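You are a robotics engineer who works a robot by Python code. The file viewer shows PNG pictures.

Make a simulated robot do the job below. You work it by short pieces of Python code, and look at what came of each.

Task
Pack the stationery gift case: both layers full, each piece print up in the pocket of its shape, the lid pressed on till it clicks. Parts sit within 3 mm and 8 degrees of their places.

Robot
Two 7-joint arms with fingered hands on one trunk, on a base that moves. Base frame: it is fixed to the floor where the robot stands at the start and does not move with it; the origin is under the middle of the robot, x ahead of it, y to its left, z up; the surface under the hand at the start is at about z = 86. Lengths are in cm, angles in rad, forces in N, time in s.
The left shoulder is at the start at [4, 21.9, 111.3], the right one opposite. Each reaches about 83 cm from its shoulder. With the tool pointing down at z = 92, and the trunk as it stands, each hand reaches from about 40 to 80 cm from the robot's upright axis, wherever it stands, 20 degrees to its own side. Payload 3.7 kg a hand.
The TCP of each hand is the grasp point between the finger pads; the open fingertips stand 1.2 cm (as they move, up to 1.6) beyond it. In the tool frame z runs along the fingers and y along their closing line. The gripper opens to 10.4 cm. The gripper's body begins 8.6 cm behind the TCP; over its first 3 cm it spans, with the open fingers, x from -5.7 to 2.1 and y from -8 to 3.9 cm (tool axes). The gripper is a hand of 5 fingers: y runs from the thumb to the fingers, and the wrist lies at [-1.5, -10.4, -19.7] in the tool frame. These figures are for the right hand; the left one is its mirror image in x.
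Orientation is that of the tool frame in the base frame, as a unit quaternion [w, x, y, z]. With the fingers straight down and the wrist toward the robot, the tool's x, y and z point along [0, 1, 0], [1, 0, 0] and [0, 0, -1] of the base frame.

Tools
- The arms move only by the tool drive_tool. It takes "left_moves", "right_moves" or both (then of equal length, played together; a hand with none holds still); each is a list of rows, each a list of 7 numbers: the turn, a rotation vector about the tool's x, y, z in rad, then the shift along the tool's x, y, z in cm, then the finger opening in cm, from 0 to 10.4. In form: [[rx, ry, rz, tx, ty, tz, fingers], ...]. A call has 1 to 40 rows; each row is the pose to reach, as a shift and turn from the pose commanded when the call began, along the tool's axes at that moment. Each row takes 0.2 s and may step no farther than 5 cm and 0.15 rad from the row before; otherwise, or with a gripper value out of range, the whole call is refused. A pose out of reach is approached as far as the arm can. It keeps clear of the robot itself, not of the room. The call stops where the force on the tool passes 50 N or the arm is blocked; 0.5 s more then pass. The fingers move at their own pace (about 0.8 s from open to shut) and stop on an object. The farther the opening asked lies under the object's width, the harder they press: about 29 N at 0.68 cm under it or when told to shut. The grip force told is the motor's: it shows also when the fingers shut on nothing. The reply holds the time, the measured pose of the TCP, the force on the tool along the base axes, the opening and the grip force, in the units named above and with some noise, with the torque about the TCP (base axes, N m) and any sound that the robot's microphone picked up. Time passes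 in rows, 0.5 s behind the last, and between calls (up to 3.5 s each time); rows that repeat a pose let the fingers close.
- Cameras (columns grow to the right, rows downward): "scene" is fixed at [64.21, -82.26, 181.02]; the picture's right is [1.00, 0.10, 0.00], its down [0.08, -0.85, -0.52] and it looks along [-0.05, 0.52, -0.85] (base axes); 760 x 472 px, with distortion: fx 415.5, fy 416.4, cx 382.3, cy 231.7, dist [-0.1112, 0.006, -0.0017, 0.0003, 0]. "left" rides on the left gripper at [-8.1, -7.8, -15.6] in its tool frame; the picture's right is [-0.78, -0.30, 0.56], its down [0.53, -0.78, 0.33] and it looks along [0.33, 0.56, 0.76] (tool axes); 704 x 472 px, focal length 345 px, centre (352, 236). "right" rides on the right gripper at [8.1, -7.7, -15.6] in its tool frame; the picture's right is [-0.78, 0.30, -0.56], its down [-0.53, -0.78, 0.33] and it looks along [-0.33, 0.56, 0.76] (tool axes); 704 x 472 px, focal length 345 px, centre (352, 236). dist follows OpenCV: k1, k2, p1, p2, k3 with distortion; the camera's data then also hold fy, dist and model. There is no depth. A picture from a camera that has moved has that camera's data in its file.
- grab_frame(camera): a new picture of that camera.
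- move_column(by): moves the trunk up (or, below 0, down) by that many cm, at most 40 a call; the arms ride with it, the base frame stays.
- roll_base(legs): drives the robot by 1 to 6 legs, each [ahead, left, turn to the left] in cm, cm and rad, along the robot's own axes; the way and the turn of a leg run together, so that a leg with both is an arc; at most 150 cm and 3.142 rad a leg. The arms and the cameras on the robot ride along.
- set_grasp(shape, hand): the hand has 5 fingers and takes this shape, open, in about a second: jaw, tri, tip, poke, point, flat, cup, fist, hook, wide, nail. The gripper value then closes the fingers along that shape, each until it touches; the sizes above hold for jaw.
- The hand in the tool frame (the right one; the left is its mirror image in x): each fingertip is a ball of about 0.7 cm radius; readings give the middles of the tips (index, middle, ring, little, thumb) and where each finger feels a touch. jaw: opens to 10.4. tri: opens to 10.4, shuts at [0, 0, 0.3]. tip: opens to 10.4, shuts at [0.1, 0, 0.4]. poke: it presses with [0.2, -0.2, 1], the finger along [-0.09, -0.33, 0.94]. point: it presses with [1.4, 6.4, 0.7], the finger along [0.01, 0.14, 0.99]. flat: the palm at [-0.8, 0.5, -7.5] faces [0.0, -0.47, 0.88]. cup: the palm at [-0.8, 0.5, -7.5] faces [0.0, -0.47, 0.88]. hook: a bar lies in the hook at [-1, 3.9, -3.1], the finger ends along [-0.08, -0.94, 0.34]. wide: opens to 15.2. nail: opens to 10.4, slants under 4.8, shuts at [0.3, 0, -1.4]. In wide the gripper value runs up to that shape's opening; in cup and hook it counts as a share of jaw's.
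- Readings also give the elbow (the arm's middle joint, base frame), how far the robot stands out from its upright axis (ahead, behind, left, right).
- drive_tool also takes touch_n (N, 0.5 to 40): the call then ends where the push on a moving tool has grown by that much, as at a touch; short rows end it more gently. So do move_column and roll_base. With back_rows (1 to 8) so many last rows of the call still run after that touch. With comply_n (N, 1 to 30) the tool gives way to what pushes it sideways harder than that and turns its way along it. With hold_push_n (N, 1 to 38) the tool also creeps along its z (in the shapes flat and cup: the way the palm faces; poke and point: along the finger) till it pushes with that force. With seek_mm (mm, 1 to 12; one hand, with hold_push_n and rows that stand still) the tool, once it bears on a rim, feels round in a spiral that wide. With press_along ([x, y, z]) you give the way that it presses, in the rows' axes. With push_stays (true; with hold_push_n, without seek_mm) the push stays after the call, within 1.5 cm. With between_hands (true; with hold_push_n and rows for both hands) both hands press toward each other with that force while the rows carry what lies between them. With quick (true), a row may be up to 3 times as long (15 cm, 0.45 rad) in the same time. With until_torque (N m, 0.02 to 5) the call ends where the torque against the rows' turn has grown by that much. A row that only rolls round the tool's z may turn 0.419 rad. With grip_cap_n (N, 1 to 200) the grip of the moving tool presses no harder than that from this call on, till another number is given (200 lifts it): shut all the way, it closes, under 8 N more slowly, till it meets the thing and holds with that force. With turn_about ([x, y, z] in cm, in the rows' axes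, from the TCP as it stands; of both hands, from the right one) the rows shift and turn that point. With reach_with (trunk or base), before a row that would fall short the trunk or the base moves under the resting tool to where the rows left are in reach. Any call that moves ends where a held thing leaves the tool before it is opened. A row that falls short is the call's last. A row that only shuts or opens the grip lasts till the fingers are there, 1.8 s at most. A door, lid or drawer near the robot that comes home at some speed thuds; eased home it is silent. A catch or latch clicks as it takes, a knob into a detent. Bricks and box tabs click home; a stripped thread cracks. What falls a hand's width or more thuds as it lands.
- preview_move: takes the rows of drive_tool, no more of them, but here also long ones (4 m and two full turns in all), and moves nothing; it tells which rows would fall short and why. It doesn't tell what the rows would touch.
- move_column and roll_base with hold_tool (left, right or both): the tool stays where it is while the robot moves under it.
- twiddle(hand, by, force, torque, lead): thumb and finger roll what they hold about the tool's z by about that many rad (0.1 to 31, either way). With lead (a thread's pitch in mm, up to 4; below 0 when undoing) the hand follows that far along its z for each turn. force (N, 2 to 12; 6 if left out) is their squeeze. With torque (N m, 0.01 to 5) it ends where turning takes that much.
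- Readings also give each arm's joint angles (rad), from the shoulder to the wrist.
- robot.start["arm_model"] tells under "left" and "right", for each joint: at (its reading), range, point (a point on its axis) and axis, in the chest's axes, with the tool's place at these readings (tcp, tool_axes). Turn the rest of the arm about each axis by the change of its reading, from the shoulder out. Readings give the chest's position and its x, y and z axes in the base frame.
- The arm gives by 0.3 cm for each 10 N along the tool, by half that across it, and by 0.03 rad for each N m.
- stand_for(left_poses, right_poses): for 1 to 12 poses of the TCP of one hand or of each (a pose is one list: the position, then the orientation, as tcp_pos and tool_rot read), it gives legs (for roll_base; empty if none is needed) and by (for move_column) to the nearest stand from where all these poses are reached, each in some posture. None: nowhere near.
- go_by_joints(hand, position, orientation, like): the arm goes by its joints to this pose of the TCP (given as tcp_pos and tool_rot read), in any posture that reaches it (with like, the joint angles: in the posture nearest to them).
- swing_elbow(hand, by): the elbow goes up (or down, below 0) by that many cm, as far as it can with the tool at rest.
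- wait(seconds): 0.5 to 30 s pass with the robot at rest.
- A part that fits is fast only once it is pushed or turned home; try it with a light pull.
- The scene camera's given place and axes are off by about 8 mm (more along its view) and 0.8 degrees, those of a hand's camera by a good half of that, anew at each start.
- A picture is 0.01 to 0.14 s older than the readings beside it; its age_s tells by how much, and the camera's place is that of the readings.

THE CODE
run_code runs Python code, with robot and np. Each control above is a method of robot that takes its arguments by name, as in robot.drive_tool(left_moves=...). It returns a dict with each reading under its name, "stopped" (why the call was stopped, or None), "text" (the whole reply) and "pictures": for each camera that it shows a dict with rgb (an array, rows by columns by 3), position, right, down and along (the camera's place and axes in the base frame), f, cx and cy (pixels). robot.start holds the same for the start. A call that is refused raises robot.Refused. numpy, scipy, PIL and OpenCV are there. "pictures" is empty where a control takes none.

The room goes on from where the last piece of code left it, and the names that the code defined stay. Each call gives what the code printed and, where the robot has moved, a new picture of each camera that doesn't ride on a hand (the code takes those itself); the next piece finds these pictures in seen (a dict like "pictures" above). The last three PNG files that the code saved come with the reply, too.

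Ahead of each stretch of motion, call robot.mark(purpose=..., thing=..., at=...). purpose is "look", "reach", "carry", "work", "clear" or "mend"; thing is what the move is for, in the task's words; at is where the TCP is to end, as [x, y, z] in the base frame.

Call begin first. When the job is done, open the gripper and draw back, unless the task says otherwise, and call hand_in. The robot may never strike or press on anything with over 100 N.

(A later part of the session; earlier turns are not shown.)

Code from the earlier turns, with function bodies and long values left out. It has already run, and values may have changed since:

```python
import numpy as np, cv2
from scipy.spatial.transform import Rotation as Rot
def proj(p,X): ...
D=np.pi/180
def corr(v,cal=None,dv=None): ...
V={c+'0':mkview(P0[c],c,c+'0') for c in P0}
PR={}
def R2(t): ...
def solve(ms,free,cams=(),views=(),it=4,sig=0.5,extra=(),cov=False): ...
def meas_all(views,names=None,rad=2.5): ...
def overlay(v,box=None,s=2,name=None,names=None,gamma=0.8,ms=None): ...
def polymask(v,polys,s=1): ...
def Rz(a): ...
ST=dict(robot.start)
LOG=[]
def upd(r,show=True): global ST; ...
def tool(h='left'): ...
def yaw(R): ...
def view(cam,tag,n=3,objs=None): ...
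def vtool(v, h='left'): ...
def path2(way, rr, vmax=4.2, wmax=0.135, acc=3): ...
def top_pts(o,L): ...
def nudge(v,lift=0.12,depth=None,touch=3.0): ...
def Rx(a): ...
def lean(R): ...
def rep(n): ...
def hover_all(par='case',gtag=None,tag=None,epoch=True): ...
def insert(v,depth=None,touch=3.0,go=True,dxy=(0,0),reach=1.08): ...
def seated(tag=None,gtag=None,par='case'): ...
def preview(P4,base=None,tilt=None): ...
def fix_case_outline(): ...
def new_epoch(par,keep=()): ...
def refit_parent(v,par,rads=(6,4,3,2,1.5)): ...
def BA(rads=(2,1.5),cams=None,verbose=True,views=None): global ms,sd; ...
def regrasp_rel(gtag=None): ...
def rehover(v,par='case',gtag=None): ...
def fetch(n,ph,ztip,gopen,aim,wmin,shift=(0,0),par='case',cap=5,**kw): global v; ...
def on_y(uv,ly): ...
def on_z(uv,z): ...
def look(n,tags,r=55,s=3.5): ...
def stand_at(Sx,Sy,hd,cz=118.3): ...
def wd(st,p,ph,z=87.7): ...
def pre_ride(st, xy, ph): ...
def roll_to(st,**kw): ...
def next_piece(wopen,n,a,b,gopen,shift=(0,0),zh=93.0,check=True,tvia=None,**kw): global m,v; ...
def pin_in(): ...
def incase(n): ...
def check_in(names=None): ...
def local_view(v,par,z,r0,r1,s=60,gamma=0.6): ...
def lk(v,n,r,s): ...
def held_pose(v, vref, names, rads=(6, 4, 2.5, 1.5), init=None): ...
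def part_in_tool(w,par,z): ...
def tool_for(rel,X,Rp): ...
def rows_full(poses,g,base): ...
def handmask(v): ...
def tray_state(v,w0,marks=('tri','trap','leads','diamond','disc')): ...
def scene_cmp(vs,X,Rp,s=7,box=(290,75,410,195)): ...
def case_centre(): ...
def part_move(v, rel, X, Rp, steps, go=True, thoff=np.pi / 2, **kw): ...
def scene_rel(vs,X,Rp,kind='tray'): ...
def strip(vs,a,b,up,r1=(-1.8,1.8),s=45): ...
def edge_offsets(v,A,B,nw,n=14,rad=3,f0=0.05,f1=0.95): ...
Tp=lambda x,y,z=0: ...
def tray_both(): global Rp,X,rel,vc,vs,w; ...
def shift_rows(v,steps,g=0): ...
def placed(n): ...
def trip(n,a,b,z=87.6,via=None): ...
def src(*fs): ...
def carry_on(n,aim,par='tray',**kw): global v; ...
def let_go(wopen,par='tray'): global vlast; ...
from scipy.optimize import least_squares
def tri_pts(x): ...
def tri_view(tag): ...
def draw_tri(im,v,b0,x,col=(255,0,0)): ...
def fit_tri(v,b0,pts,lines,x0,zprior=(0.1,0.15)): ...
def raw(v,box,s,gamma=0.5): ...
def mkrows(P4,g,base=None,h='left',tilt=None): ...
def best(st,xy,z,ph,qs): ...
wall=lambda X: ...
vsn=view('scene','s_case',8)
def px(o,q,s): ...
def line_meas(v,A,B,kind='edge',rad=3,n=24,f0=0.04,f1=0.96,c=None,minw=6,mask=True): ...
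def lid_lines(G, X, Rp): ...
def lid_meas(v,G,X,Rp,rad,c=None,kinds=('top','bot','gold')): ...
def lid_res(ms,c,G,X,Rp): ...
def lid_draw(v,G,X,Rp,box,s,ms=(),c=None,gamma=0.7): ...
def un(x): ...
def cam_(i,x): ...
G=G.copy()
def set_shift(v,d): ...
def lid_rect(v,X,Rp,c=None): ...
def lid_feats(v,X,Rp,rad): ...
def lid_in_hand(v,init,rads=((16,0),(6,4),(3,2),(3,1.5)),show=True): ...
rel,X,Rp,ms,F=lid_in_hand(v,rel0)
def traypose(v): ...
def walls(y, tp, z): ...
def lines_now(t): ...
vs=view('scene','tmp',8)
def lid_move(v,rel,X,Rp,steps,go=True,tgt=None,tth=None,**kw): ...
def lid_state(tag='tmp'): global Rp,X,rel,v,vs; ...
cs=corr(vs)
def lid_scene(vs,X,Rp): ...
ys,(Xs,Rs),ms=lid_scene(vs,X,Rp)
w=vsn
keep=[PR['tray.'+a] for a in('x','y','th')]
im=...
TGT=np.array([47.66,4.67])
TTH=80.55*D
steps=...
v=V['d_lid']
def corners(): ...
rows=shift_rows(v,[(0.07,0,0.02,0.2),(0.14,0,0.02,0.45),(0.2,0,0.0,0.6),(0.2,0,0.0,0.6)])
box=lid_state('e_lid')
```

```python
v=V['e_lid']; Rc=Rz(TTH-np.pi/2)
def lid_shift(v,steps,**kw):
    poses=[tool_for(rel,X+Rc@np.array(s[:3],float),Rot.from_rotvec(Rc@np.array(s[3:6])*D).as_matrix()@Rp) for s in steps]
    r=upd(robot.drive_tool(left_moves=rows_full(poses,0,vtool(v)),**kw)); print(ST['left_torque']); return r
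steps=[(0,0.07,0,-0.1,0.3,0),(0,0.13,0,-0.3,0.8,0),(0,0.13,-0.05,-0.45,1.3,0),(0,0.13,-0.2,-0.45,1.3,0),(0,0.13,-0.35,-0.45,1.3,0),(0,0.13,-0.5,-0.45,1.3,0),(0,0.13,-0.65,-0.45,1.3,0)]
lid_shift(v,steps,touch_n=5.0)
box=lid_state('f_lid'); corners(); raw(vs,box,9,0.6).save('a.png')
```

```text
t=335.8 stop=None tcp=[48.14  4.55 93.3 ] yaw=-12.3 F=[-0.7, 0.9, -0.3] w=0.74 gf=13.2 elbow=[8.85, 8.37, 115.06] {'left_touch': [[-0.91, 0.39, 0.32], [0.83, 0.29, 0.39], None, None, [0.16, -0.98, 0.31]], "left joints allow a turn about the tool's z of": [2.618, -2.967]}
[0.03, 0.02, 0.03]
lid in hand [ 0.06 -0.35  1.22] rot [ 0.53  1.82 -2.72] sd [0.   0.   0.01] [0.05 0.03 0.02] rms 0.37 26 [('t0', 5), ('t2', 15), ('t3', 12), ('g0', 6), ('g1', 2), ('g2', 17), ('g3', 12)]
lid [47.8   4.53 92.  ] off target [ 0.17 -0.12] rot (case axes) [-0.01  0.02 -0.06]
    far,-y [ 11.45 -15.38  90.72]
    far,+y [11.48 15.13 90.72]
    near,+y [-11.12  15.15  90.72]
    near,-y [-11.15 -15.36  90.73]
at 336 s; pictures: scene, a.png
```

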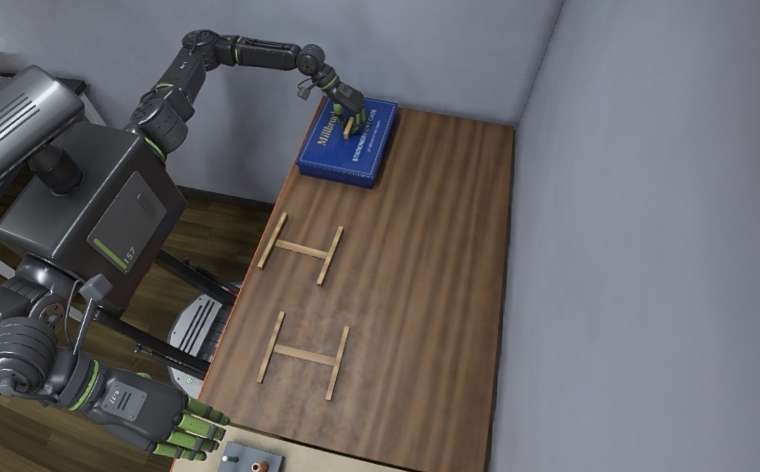

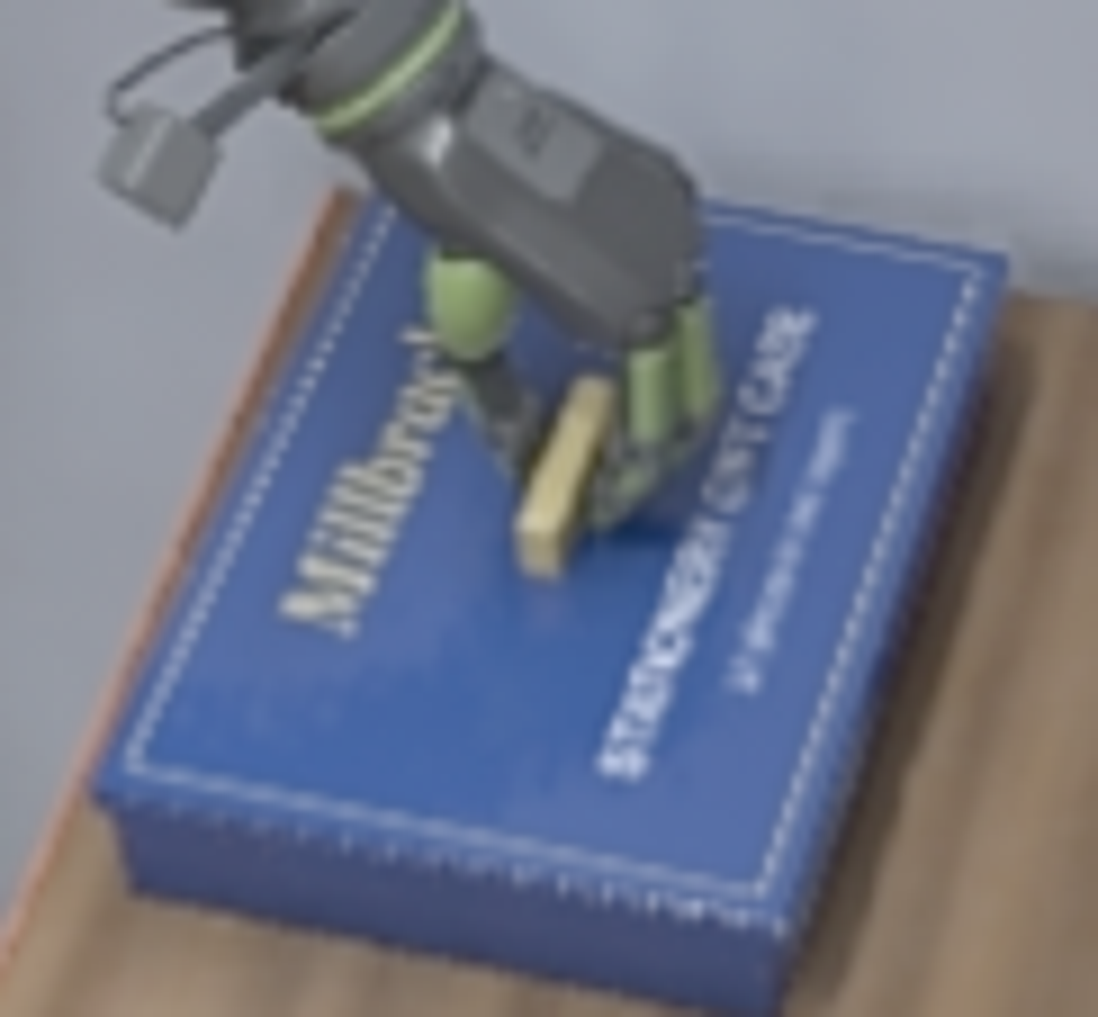

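```python
p,R=vtool(V['f_lid']); robot.mark(purpose='work',thing='lid',at=[round(float(a),1) for a in p-[0,0,0.4]])
dn=[float(q) for q in R.T@[0,0,-1.]]
r=robot.drive_tool(left_moves=[[0,0,0,0,0,0,0]]*7,hold_push_n=20,press_along=dn); upd(r); print(r['text'][:900])
box=lid_state('k_lid'); corners(); raw(vs,box,9,0.6).save('a.png')
```

```text
t=337.3 stop=None tcp=[48.04  4.42 93.07] yaw=-12.2 F=[-2.9, 3.4, 17.4] w=0.84 gf=14.1 elbow=[9.02, 8.61, 115.05] {'left_mean force': [-1.45, 2.85, 14.2], 'left_touch': [[-0.81, 0.45, 0.31], [0.84, 0.33, 0.38], None, None, [0.02, -1.02, 0.38]], "left joints allow a turn about the tool's z of": [2.618, -3.142]}
clock: 337.3
left_tcp_pos: [48.04, 4.42, 93.07]
left_tool_rot: [0.014, 0.778, 0.628, -0.007]
left_ft_force: [-2.9, 3.4, 17.4]
left_mean force: [-1.45, 2.85, 14.2]
left_torque: [0.05, 0.14, -0.02]
left_grip_width: 0.84
left_grasp_force: 14.1
left_shape: tri
left_fingertips: [[-0.75, 0.78, 0.35], [0.8, 0.81, 0.27], [2.53, -0.36, -6.55], [3.71, -0.46, -7.13], [-0.06, -1.5, 0.39]]
left_touch: [[-0.81, 0.45, 0.31], [0.84, 0.33, 0.38], -, -, [0.02, -1.02, 0.38]]
left_joint angles: [1.878, 1.911, -1.96, 1.742, 1.607, -0.846, -0.204]
left_elbow: [9.02, 8.61, 115.05]
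right_tcp_pos: [36.64, -77.88, 122.21]
right_tool_rot: [0.001, 0.776, 0.631, 0.002]
right_ft_force: [-0.7, 0.4, 0.3]
right_mean force: [-0.03, -0.01, -0.15]
right_torque: [-0.01, -0.02, -0.02]
right_grip_width: 10.39
right_grasp_force: 0.0
right_shape: jaw
right_fingertips: [[0.58, 5.83, 0.32], [-1.08, 5.93, 0.38], [-2.81, 5.83, 0.02
lid in hand [ 0.07 -0.38  1.03] rot [ 0.89  1.65 -2.69] sd [0.   0.   0.01] [0.05 0.03 0.02] rms 0.37 24 [('t0', 4), ('t2', 15), ('t3', 12), ('g0', 6), ('g1', 1), ('g2', 17), ('g3', 12)]
lid [47.72  4.71 92.02] off target [0.06 0.05] rot (case axes) [0.07 0.05 0.01]
    far,-y [ 11.36 -15.2   90.72]
    far,+y [11.35 15.31 90.75]
    near,+y [-11.24  15.3   90.77]
    near,-y [-11.24 -15.21  90.74]
at 337 s; pictures: scene, a.png
```

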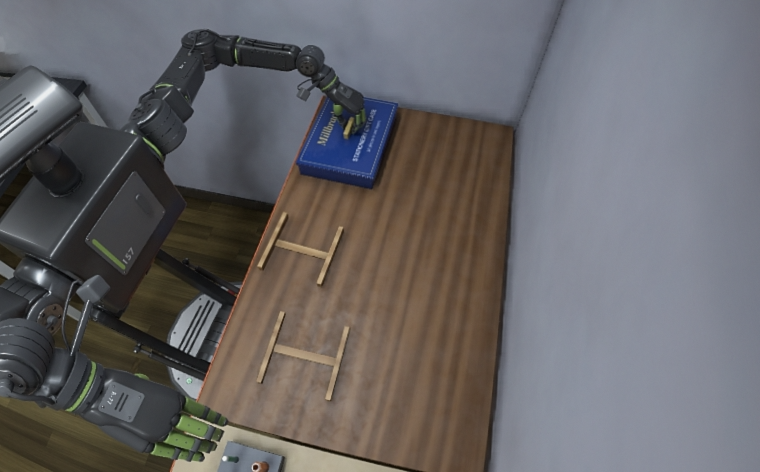

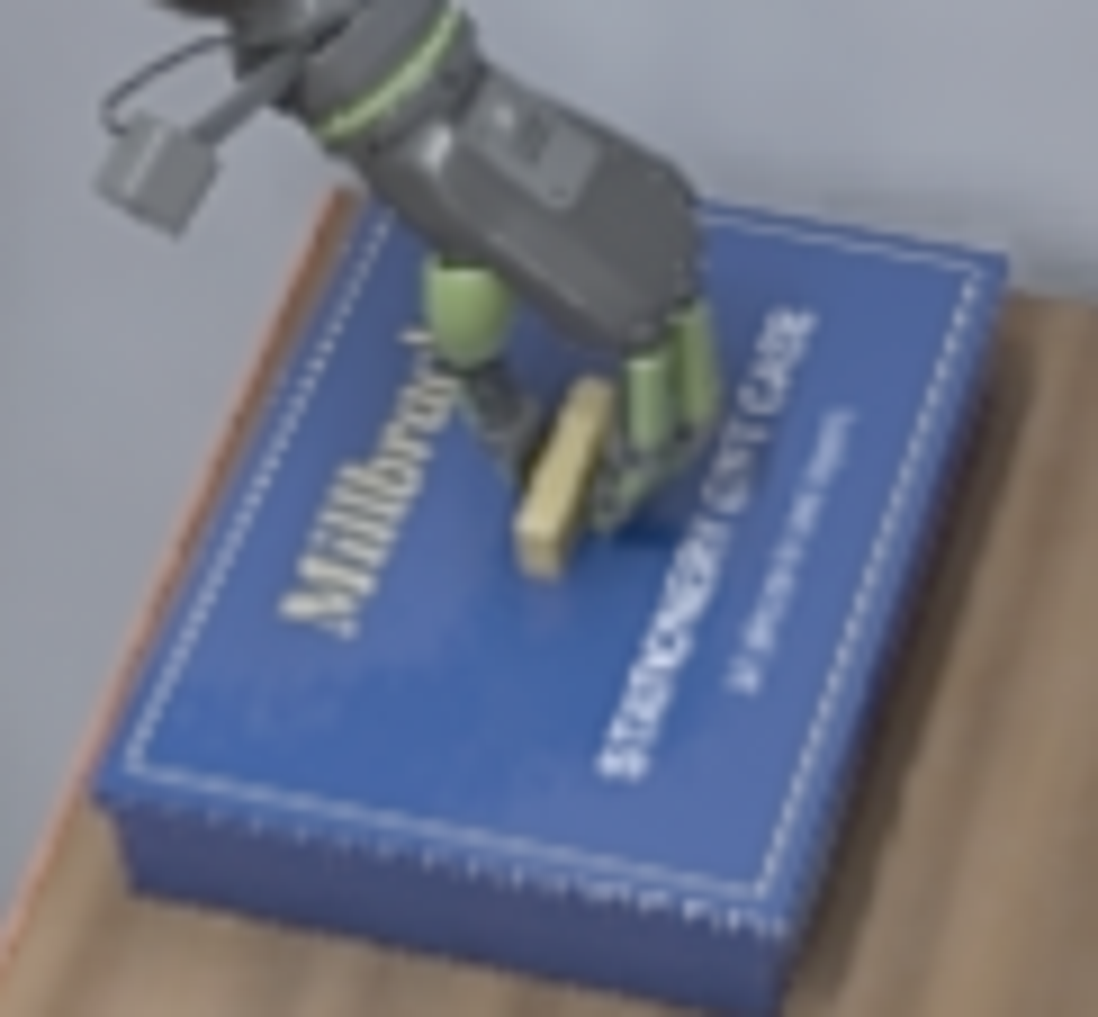

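```python
print(r['text'][900:]); print(r.keys())
for q in LOG[-8:]:
    print(type(q), [ (k,q[k]) for k in q if 'sound' in k.lower() or 'click' in str(k).lower() or 'hear' in k.lower()] if isinstance(q,dict) else str(q)[:200])
allk=set()
for q in LOG:
    if isinstance(q,dict): allk|=set(q)
print([k for k in allk if not k.startswith(('left_','right_'))])
```

```text
], [-4.33, 5.73, -1.95], [0.07, -5.94, 0.21]]
right_joint angles: [-0.052, 2.264, 0.545, 2.026, 1.95, -1.121, 0.785]
right_elbow: [-0.18, -89.57, 139.69]
left joints allow a turn about the tool's z of: [2.618, -3.142]
trunk travel left (down, up): [-42.2, 5.0]
robot x, y, heading: [2.47, -43.58, -0.212]
stands out: [48.0, 33.1, 62.9, 53.7]
chest position: [2.28, -43.69, 118.41]
chest axes: [[0.9789, -0.2041, 0.0017], [0.2041, 0.9789, 0.0006], [-0.0018, -0.0003, 1.0]]
dict_keys(['stopped', 'text', 'clock', 'left_tcp_pos', 'left_tool_rot', 'left_ft_force', 'left_mean force', 'left_torque', 'left_grip_width', 'left_grasp_force', 'left_shape', 'left_fingertips', 'left_touch', 'left_joint angles', 'left_elbow', 'right_tcp_pos', 'right_tool_rot', 'right_ft_force', 'right_mean force', 'right_torque', 'right_grip_width', 'right_grasp_force', 'right_shape', 'right_fingertips', 'right_joint angles', 'right_elbow', "left joints allow a turn about the tool's z of", 'trunk travel left (down, up)', 'robot x, y, heading', 'stands out', 'chest position', 'chest axes', 'pictures'])
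<class 'dict'> []
<class 'dict'> []
<class 'dict'> []
<class 'dict'> []
<class 'dict'> []
<class 'dict'> []
<class 'dict'> []
<class 'dict'> []
['clock', 'stands out', 'stopped in row 8 (left hand)', 'trunk travel left (down, up)', 'stopped in row 9 (left hand)', 'stopped in row 5 (left hand)', 'text', 'the left forearm leant on something, up to 5 N', 'stopped in row 4 (left hand)', 'robot x, y, heading', 'stopped', 'stopped in row 7 (left hand)', "left joints allow a turn about the tool's z of", 'chest position', 'chest axes']
at 337 s; pictures: none, as the robot has not moved
```

```python
p,R=vtool(V['k_lid']); dn=[float(q) for q in R.T@[0,0,-1.]]
r=robot.drive_tool(left_moves=[[0,0,0,0,0,0,0]]*9,hold_push_n=33,press_along=dn); upd(r); print([l for l in r['text'].split('\n') if not l.startswith(('right_','left_'))])
box=lid_state('k2_lid'); corners(); raw(vs,box,9,0.6).save('a.png')
```

```text
t=339.3 stop=None tcp=[48.24  4.44 92.87] yaw=-12.0 F=[-6.5, 5.6, 31.3] w=0.94 gf=14.0 elbow=[9.35, 8.64, 115.38] {'left_mean force': [-5.38, 4.9, 29.21], 'left_touch': [[-0.77, 0.25, 0.3], [0.8, 0.28, 0.28], None, None, [-0.12, -1.47, 0.62]], "left joints allow a turn about the tool's z of": [2.618, -3.142], 'heard': 'snap'}
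['clock: 339.3', "left joints allow a turn about the tool's z of: [2.618, -3.142]", 'trunk travel left (down, up): [-42.2, 5.0]', 'robot x, y, heading: [2.48, -43.58, -0.212]', 'stands out: [48.0, 33.2, 62.9, 53.8]', 'chest position: [2.06, -43.78, 118.42]', 'chest axes: [[0.9789, -0.2041, 0.0035], [0.2041, 0.9789, 0.0019], [-0.0038, -0.0012, 1.0]]', 'heard: snap']
lid in hand [ 0.11 -0.43  0.99] rot [ 0.9   1.56 -2.57] sd [0.   0.   0.01] [0.05 0.03 0.02] rms 0.39 23 [('t0', 4), ('t2', 15), ('t3', 12), ('g0', 6), ('g1', 1), ('g2', 17), ('g3', 12)]
lid [47.79  4.78 91.79] off target [0.11 0.13] rot (case axes) [ 0.06  0.1  -0.07]
    far,-y [ 11.39 -15.14  90.48]
    far,+y [11.42 15.37 90.51]
    near,+y [-11.17  15.4   90.55]
    near,-y [-11.21 -15.12  90.52]
at 339 s; pictures: scene, a.png
```

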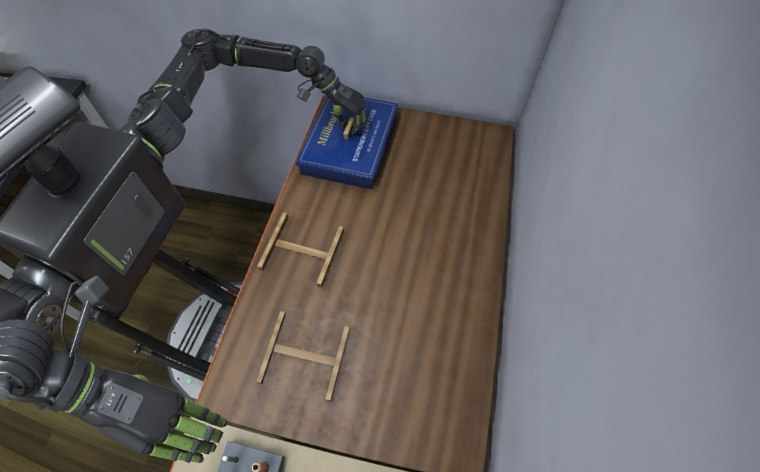

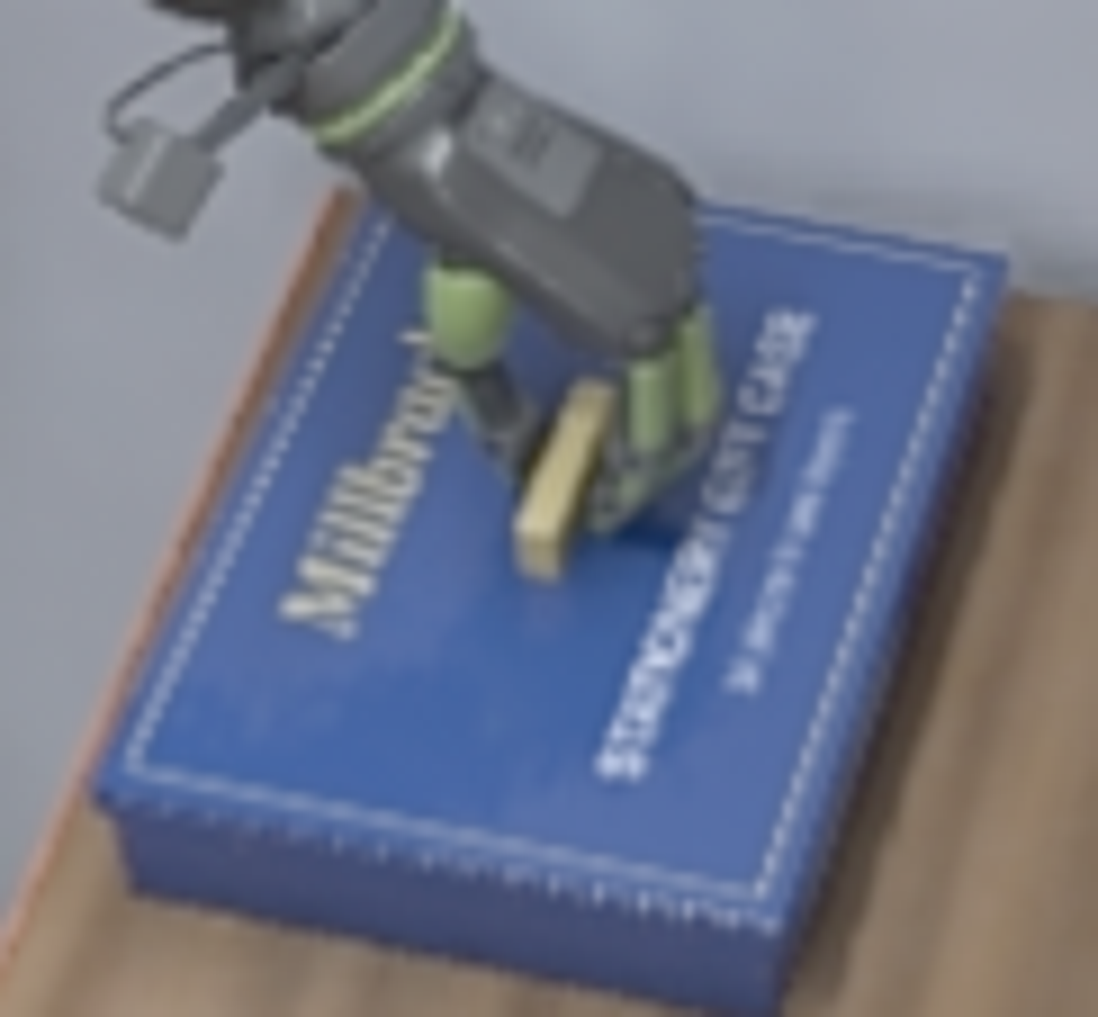

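```python
print({k:q for k,q in V['k2_lid']['last'].items() if k!='text' and not k.startswith('right_')}); print(V['k2_lid']['last'].get('text','')[:600])
```

```text
{'stopped': None, 'taken': ''}
taken
at 339 s; pictures: none, as the robot has not moved
```

```python
r=upd(robot.wait(seconds=0.5))
```

```text
t=339.9 stop=None tcp=[48.24  4.44 92.87] yaw=-12.0 F=[-5.8, 5.7, 31.5] w=0.94 gf=14.1 elbow=[9.35, 8.64, 115.38] {'left_mean force': [-6.43, 5.42, 30.93], 'left_touch': [[-0.73, 0.19, 0.22], [0.77, 0.31, 0.23], None, None, [-0.14, -1.56, 0.63]]}
at 340 s; pictures: scene
```

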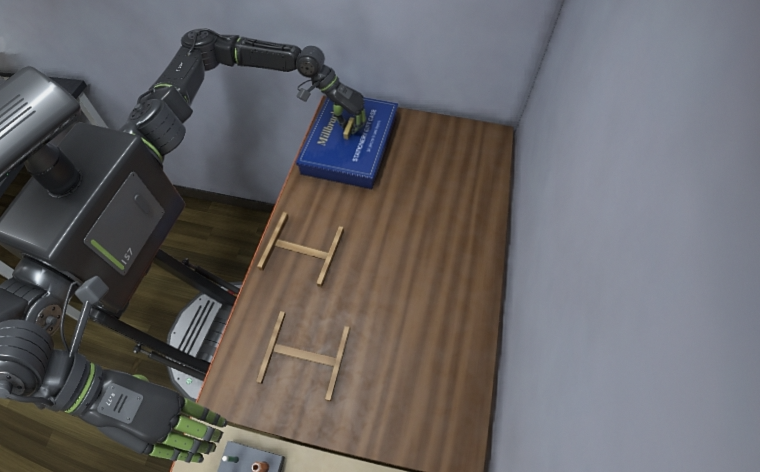

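```python
p,R=tool('left'); up=R.T@[0,0,1.]
r=upd(robot.drive_tool(left_moves=[[0,0,0,*[float(q) for q in up*a],0] for a in(0.3,0.6,0.85,0.95,0.95,0.95)]))
box=lid_state('tmp')
```

```text
t=341.1 stop=None tcp=[48.24  4.47 92.89] yaw=-12.0 F=[-3.4, 2.8, 14.7] w=0.93 gf=14.5 elbow=[9.08, 8.27, 115.21] {'left_mean force': [-3.13, 1.6, 13.58], 'left_touch': [[-0.78, 0.31, 0.34], [0.8, 0.27, 0.31], None, None, [-0.02, -1.23, 0.36]], "left joints allow a turn about the tool's z of": [2.618, -3.142]}
lid in hand [ 0.07 -0.42  1.01] rot [ 0.69  1.65 -2.57] sd [0.   0.   0.01] [0.05 0.03 0.02] rms 0.39 24 [('t0', 4), ('t2', 15), ('t3', 12), ('g0', 6), ('g1', 1), ('g2', 17), ('g3', 12)]
lid [47.81  4.63 91.89] off target [ 0.15 -0.01] rot (case axes) [ 0.06  0.01 -0.03]
at 341 s; pictures: scene
```

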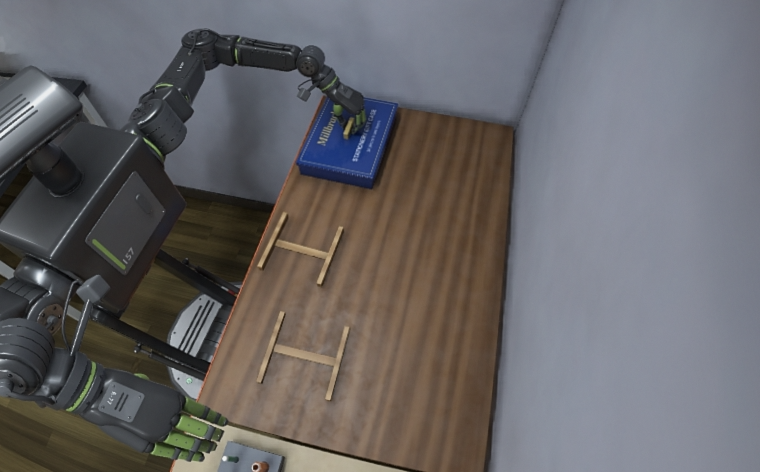

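```python
r=upd(robot.drive_tool(left_moves=[[0,0,0,*[float(q) for q in up*a],0] for a in(0.35,0.65,0.85,0.95,0.95,0.95,0.95)]))
box=lid_state('tmp'); corners(); raw(vs,box,9,0.6).save('a.png')
```

```text
t=342.6 stop=None tcp=[48.11  4.53 93.13] yaw=-12.0 F=[-0.5, 0.2, 0.2] w=0.85 gf=14.7 elbow=[9.07, 8.64, 115.35] {'left_mean force': [-0.4, 0.64, 0.7], 'left_touch': [[-0.69, 0.46, 0.39], [0.85, 0.35, 0.39], None, None, [-0.08, -1.01, 0.26]], "left joints allow a turn about the tool's z of": [2.618, -2.967]}
lid in hand [ 0.06 -0.34  1.13] rot [ 0.36  1.77 -2.6 ] sd [0.   0.   0.01] [0.05 0.03 0.02] rms 0.37 26 [('t0', 4), ('t2', 15), ('t3', 12), ('g0', 6), ('g1', 2), ('g2', 17), ('g3', 12)]
lid [47.69  4.69 91.85] off target [0.03 0.02] rot (case axes) [0.06 0.11 0.09]
    far,-y [ 11.35 -15.21  90.53]
    far,+y [11.3  15.3  90.57]
    near,+y [-11.29  15.26  90.61]
    near,-y [-11.24 -15.25  90.58]
at 343 s; pictures: scene, a.png
```

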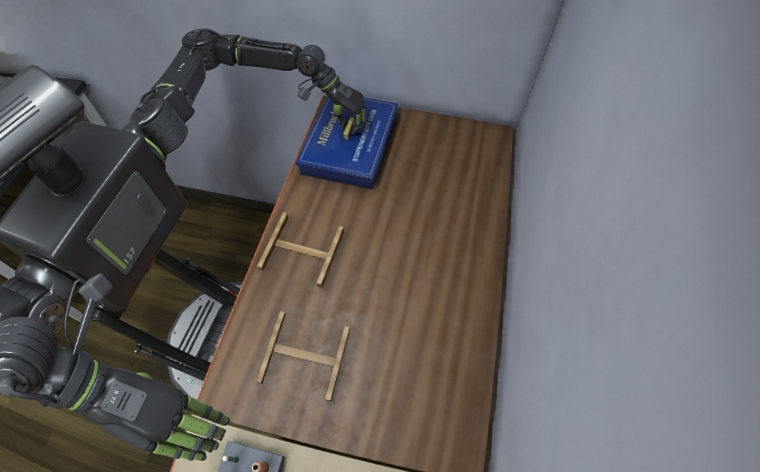

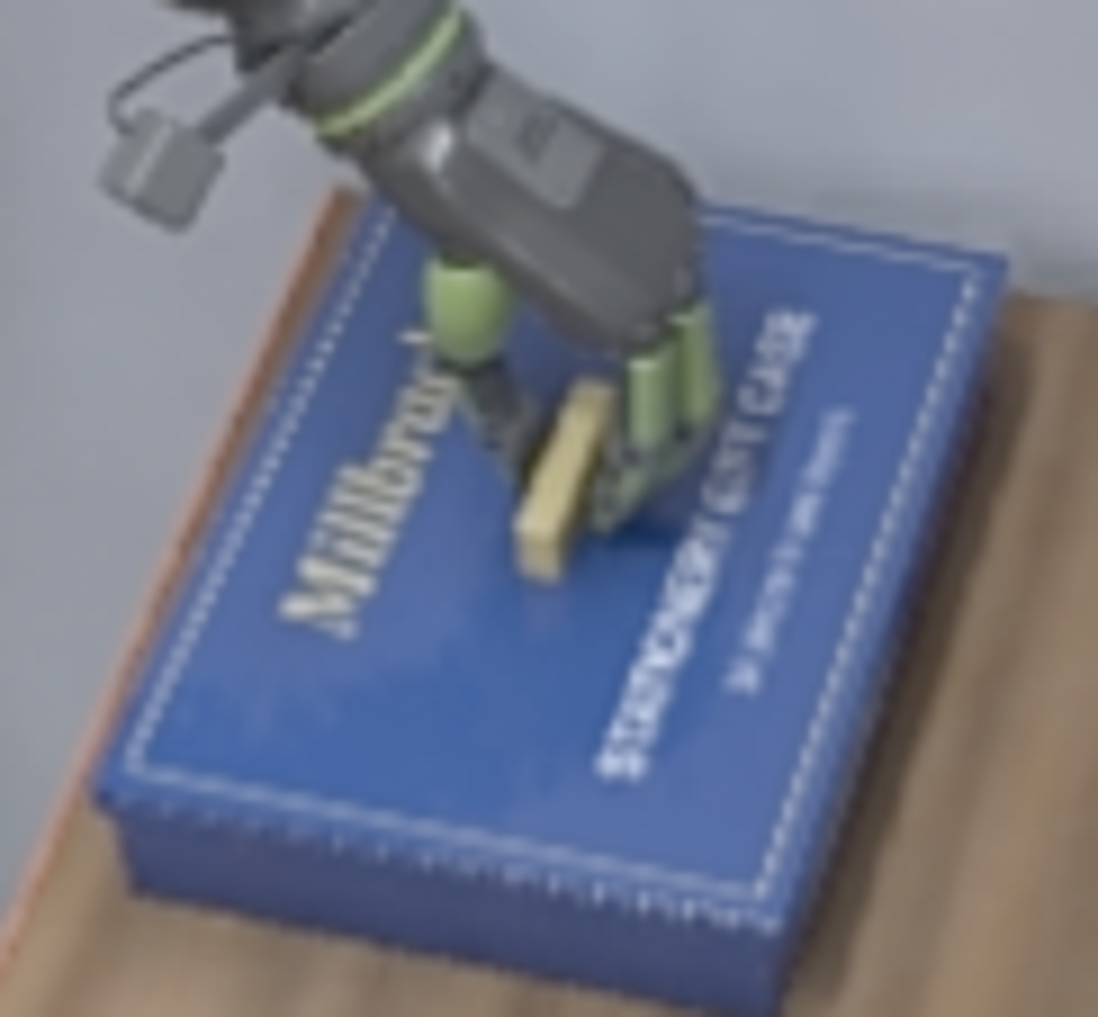

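```python
vs0=vs
r=upd(robot.drive_tool(left_moves=[[0,0,0,*[float(q) for q in up*a],0] for a in(0.15,0.28,0.36,0.36,0.36,0.36)]))
box=lid_state('tmp'); corners()
for w_ in (vs0,vs): ys,(Xs,Rs),ms=lid_scene(w_,np.r_[TGT,91.85],Rz(TTH))
```

```text
t=343.9 stop=None tcp=[48.17  4.54 93.03] yaw=-12.0 F=[-1.6, -0.3, -7.3] w=0.72 gf=14.2 elbow=[9.07, 8.64, 115.35] {'left_mean force': [-1.23, -0.39, -6.48], 'left_touch': [[-0.74, 0.5, 0.38], [0.76, 0.26, 0.36], None, None, [-0.03, -1.0, 0.27]], "left joints allow a turn about the tool's z of": [2.793, -2.967]}
lid in hand [ 0.04 -0.36  1.23] rot [ 0.31  1.79 -2.58] sd [0.   0.   0.01] [0.05 0.03 0.02] rms 0.37 26 [('t0', 5), ('t2', 15), ('t3', 12), ('g0', 6), ('g1', 2), ('g2', 17), ('g3', 12)]
lid [47.86  4.75 91.77] off target [0.19 0.11] rot (case axes) [-0.    0.07  0.07]
    far,-y [ 11.5  -15.13  90.48]
    far,+y [11.46 15.38 90.48]
    near,+y [-11.13  15.35  90.5 ]
    near,-y [-11.09 -15.16  90.5 ]
lid: scene minus hand [0.13 0.14] 0.02 deg [(1, 18, -0.2, 0.07), (2, 24, 0.01, 0.03), (3, 24, -0.09, 0.07)]
lid: scene minus hand [0.13 0.14] 0.03 deg [(1, 18, -0.21, 0.06), (2, 22, 0.02, 0.04), (3, 24, -0.09, 0.07)]
at 344 s; pictures: scene
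```

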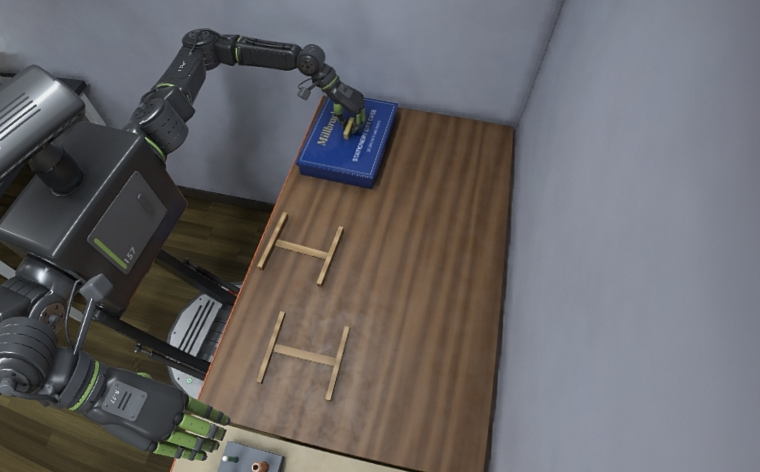

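```python
base=(tool('left')[0],tool('left')[1]); p,R=base; ph=yaw(R)
end=np.array([39.0,0.5,106.0])
h=np.r_[p,ph]; P4=path2([h,[p[0],p[1],100.0,ph],[*end,ph]],[3.0])
rows=[[0,0,0,*[float(q) for q in up*-0.3],0],[0,0,0,*[float(q) for q in up*-0.3],3.2]]
rows+=[[0,0,0,*[float(a) for a in R.T@(q[:3]-p)],3.2 if q[2]<96.5 else 10.4] for q in P4]+[[0,0,0,*[float(a) for a in R.T@(P4[-1,:3]-p)],10.4]]
t=robot.preview_move(left_moves=rows)['text'][:80]; print(len(rows),t)
if t.startswith('every'):
    robot.mark(purpose='clear',thing='lid',at=[float(a) for a in end]); r=upd(robot.drive_tool(left_moves=rows))
    vs=view('scene','tmp',12); del V['tmp']; ys,(Xs,Rs),ms=lid_scene(vs,np.r_[TGT,91.85],Rz(TTH)); raw(vs,box,8,0.7).save('a.png')
    v=view('left','tmp',4); del V['tmp']; raw(v,(0,0,704,472),2,0.8).save('b.png')
```

```text
12 every row is in reach
left fingertips at the last pose, as now bent (base frame)
t=347.6 stop=None tcp=[ 38.93   0.54 106.39] yaw=-11.9 F=[0.6, 0.2, 0.3] w=9.54 gf=0.0 elbow=[2.49, 7.31, 113.46] {"left joints allow a turn about the tool's z of": [1.745, -1.396]}
lid: scene minus hand [0.13 0.14] 0.02 deg [(1, 16, -0.16, 0.07), (2, 22, 0.02, 0.05), (3, 24, -0.09, 0.07)]
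at 352 s; pictures: scene, a.png, b.png
```

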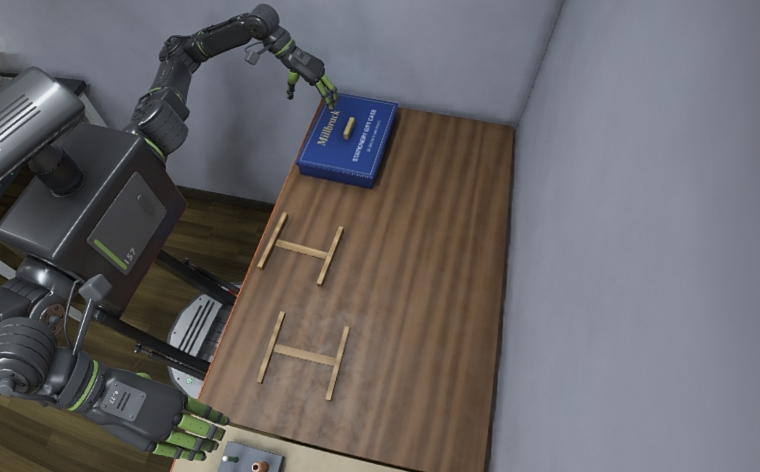

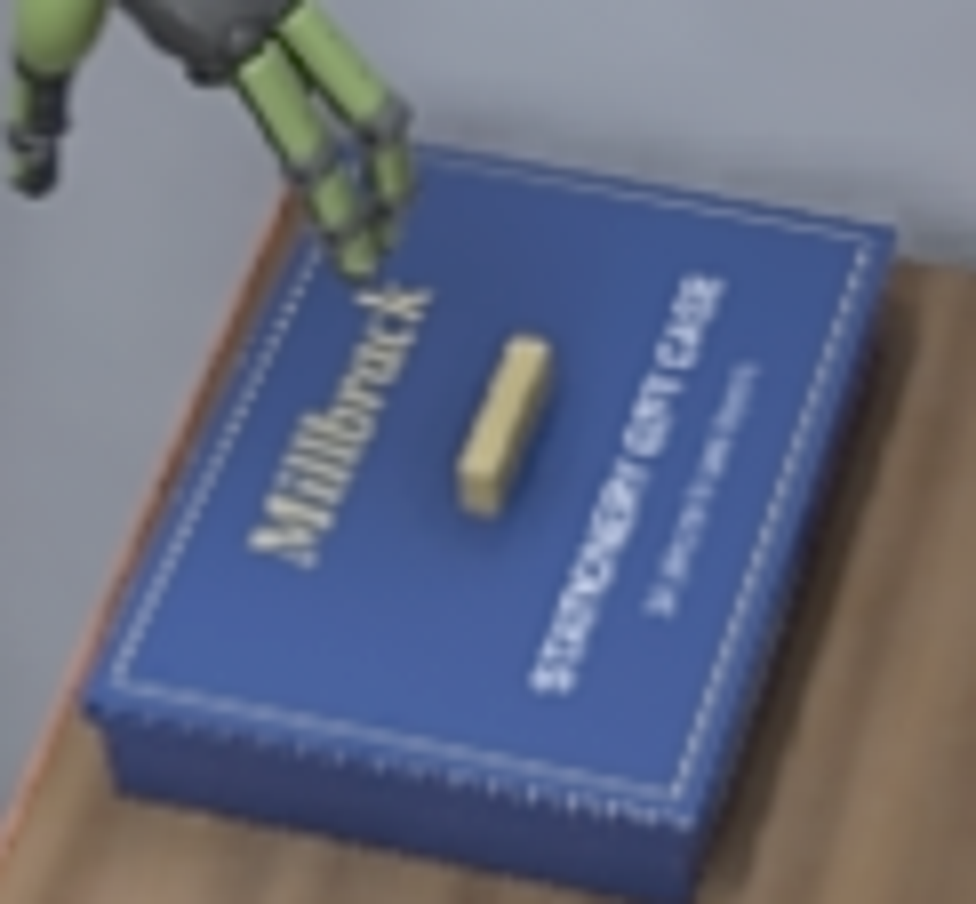

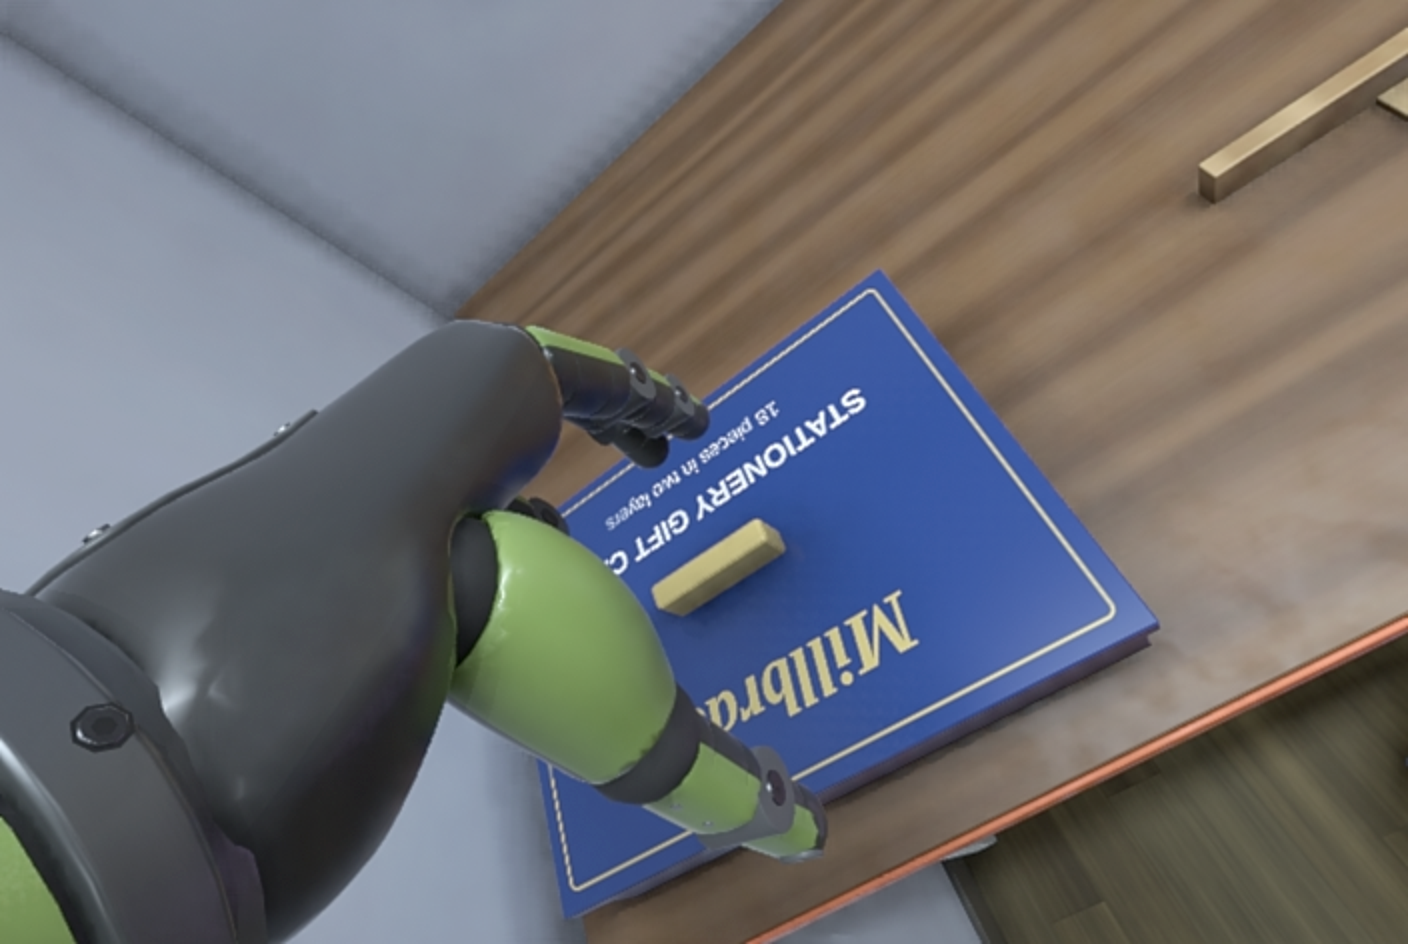

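Request:
hand_in()

```text
Handed in.
```

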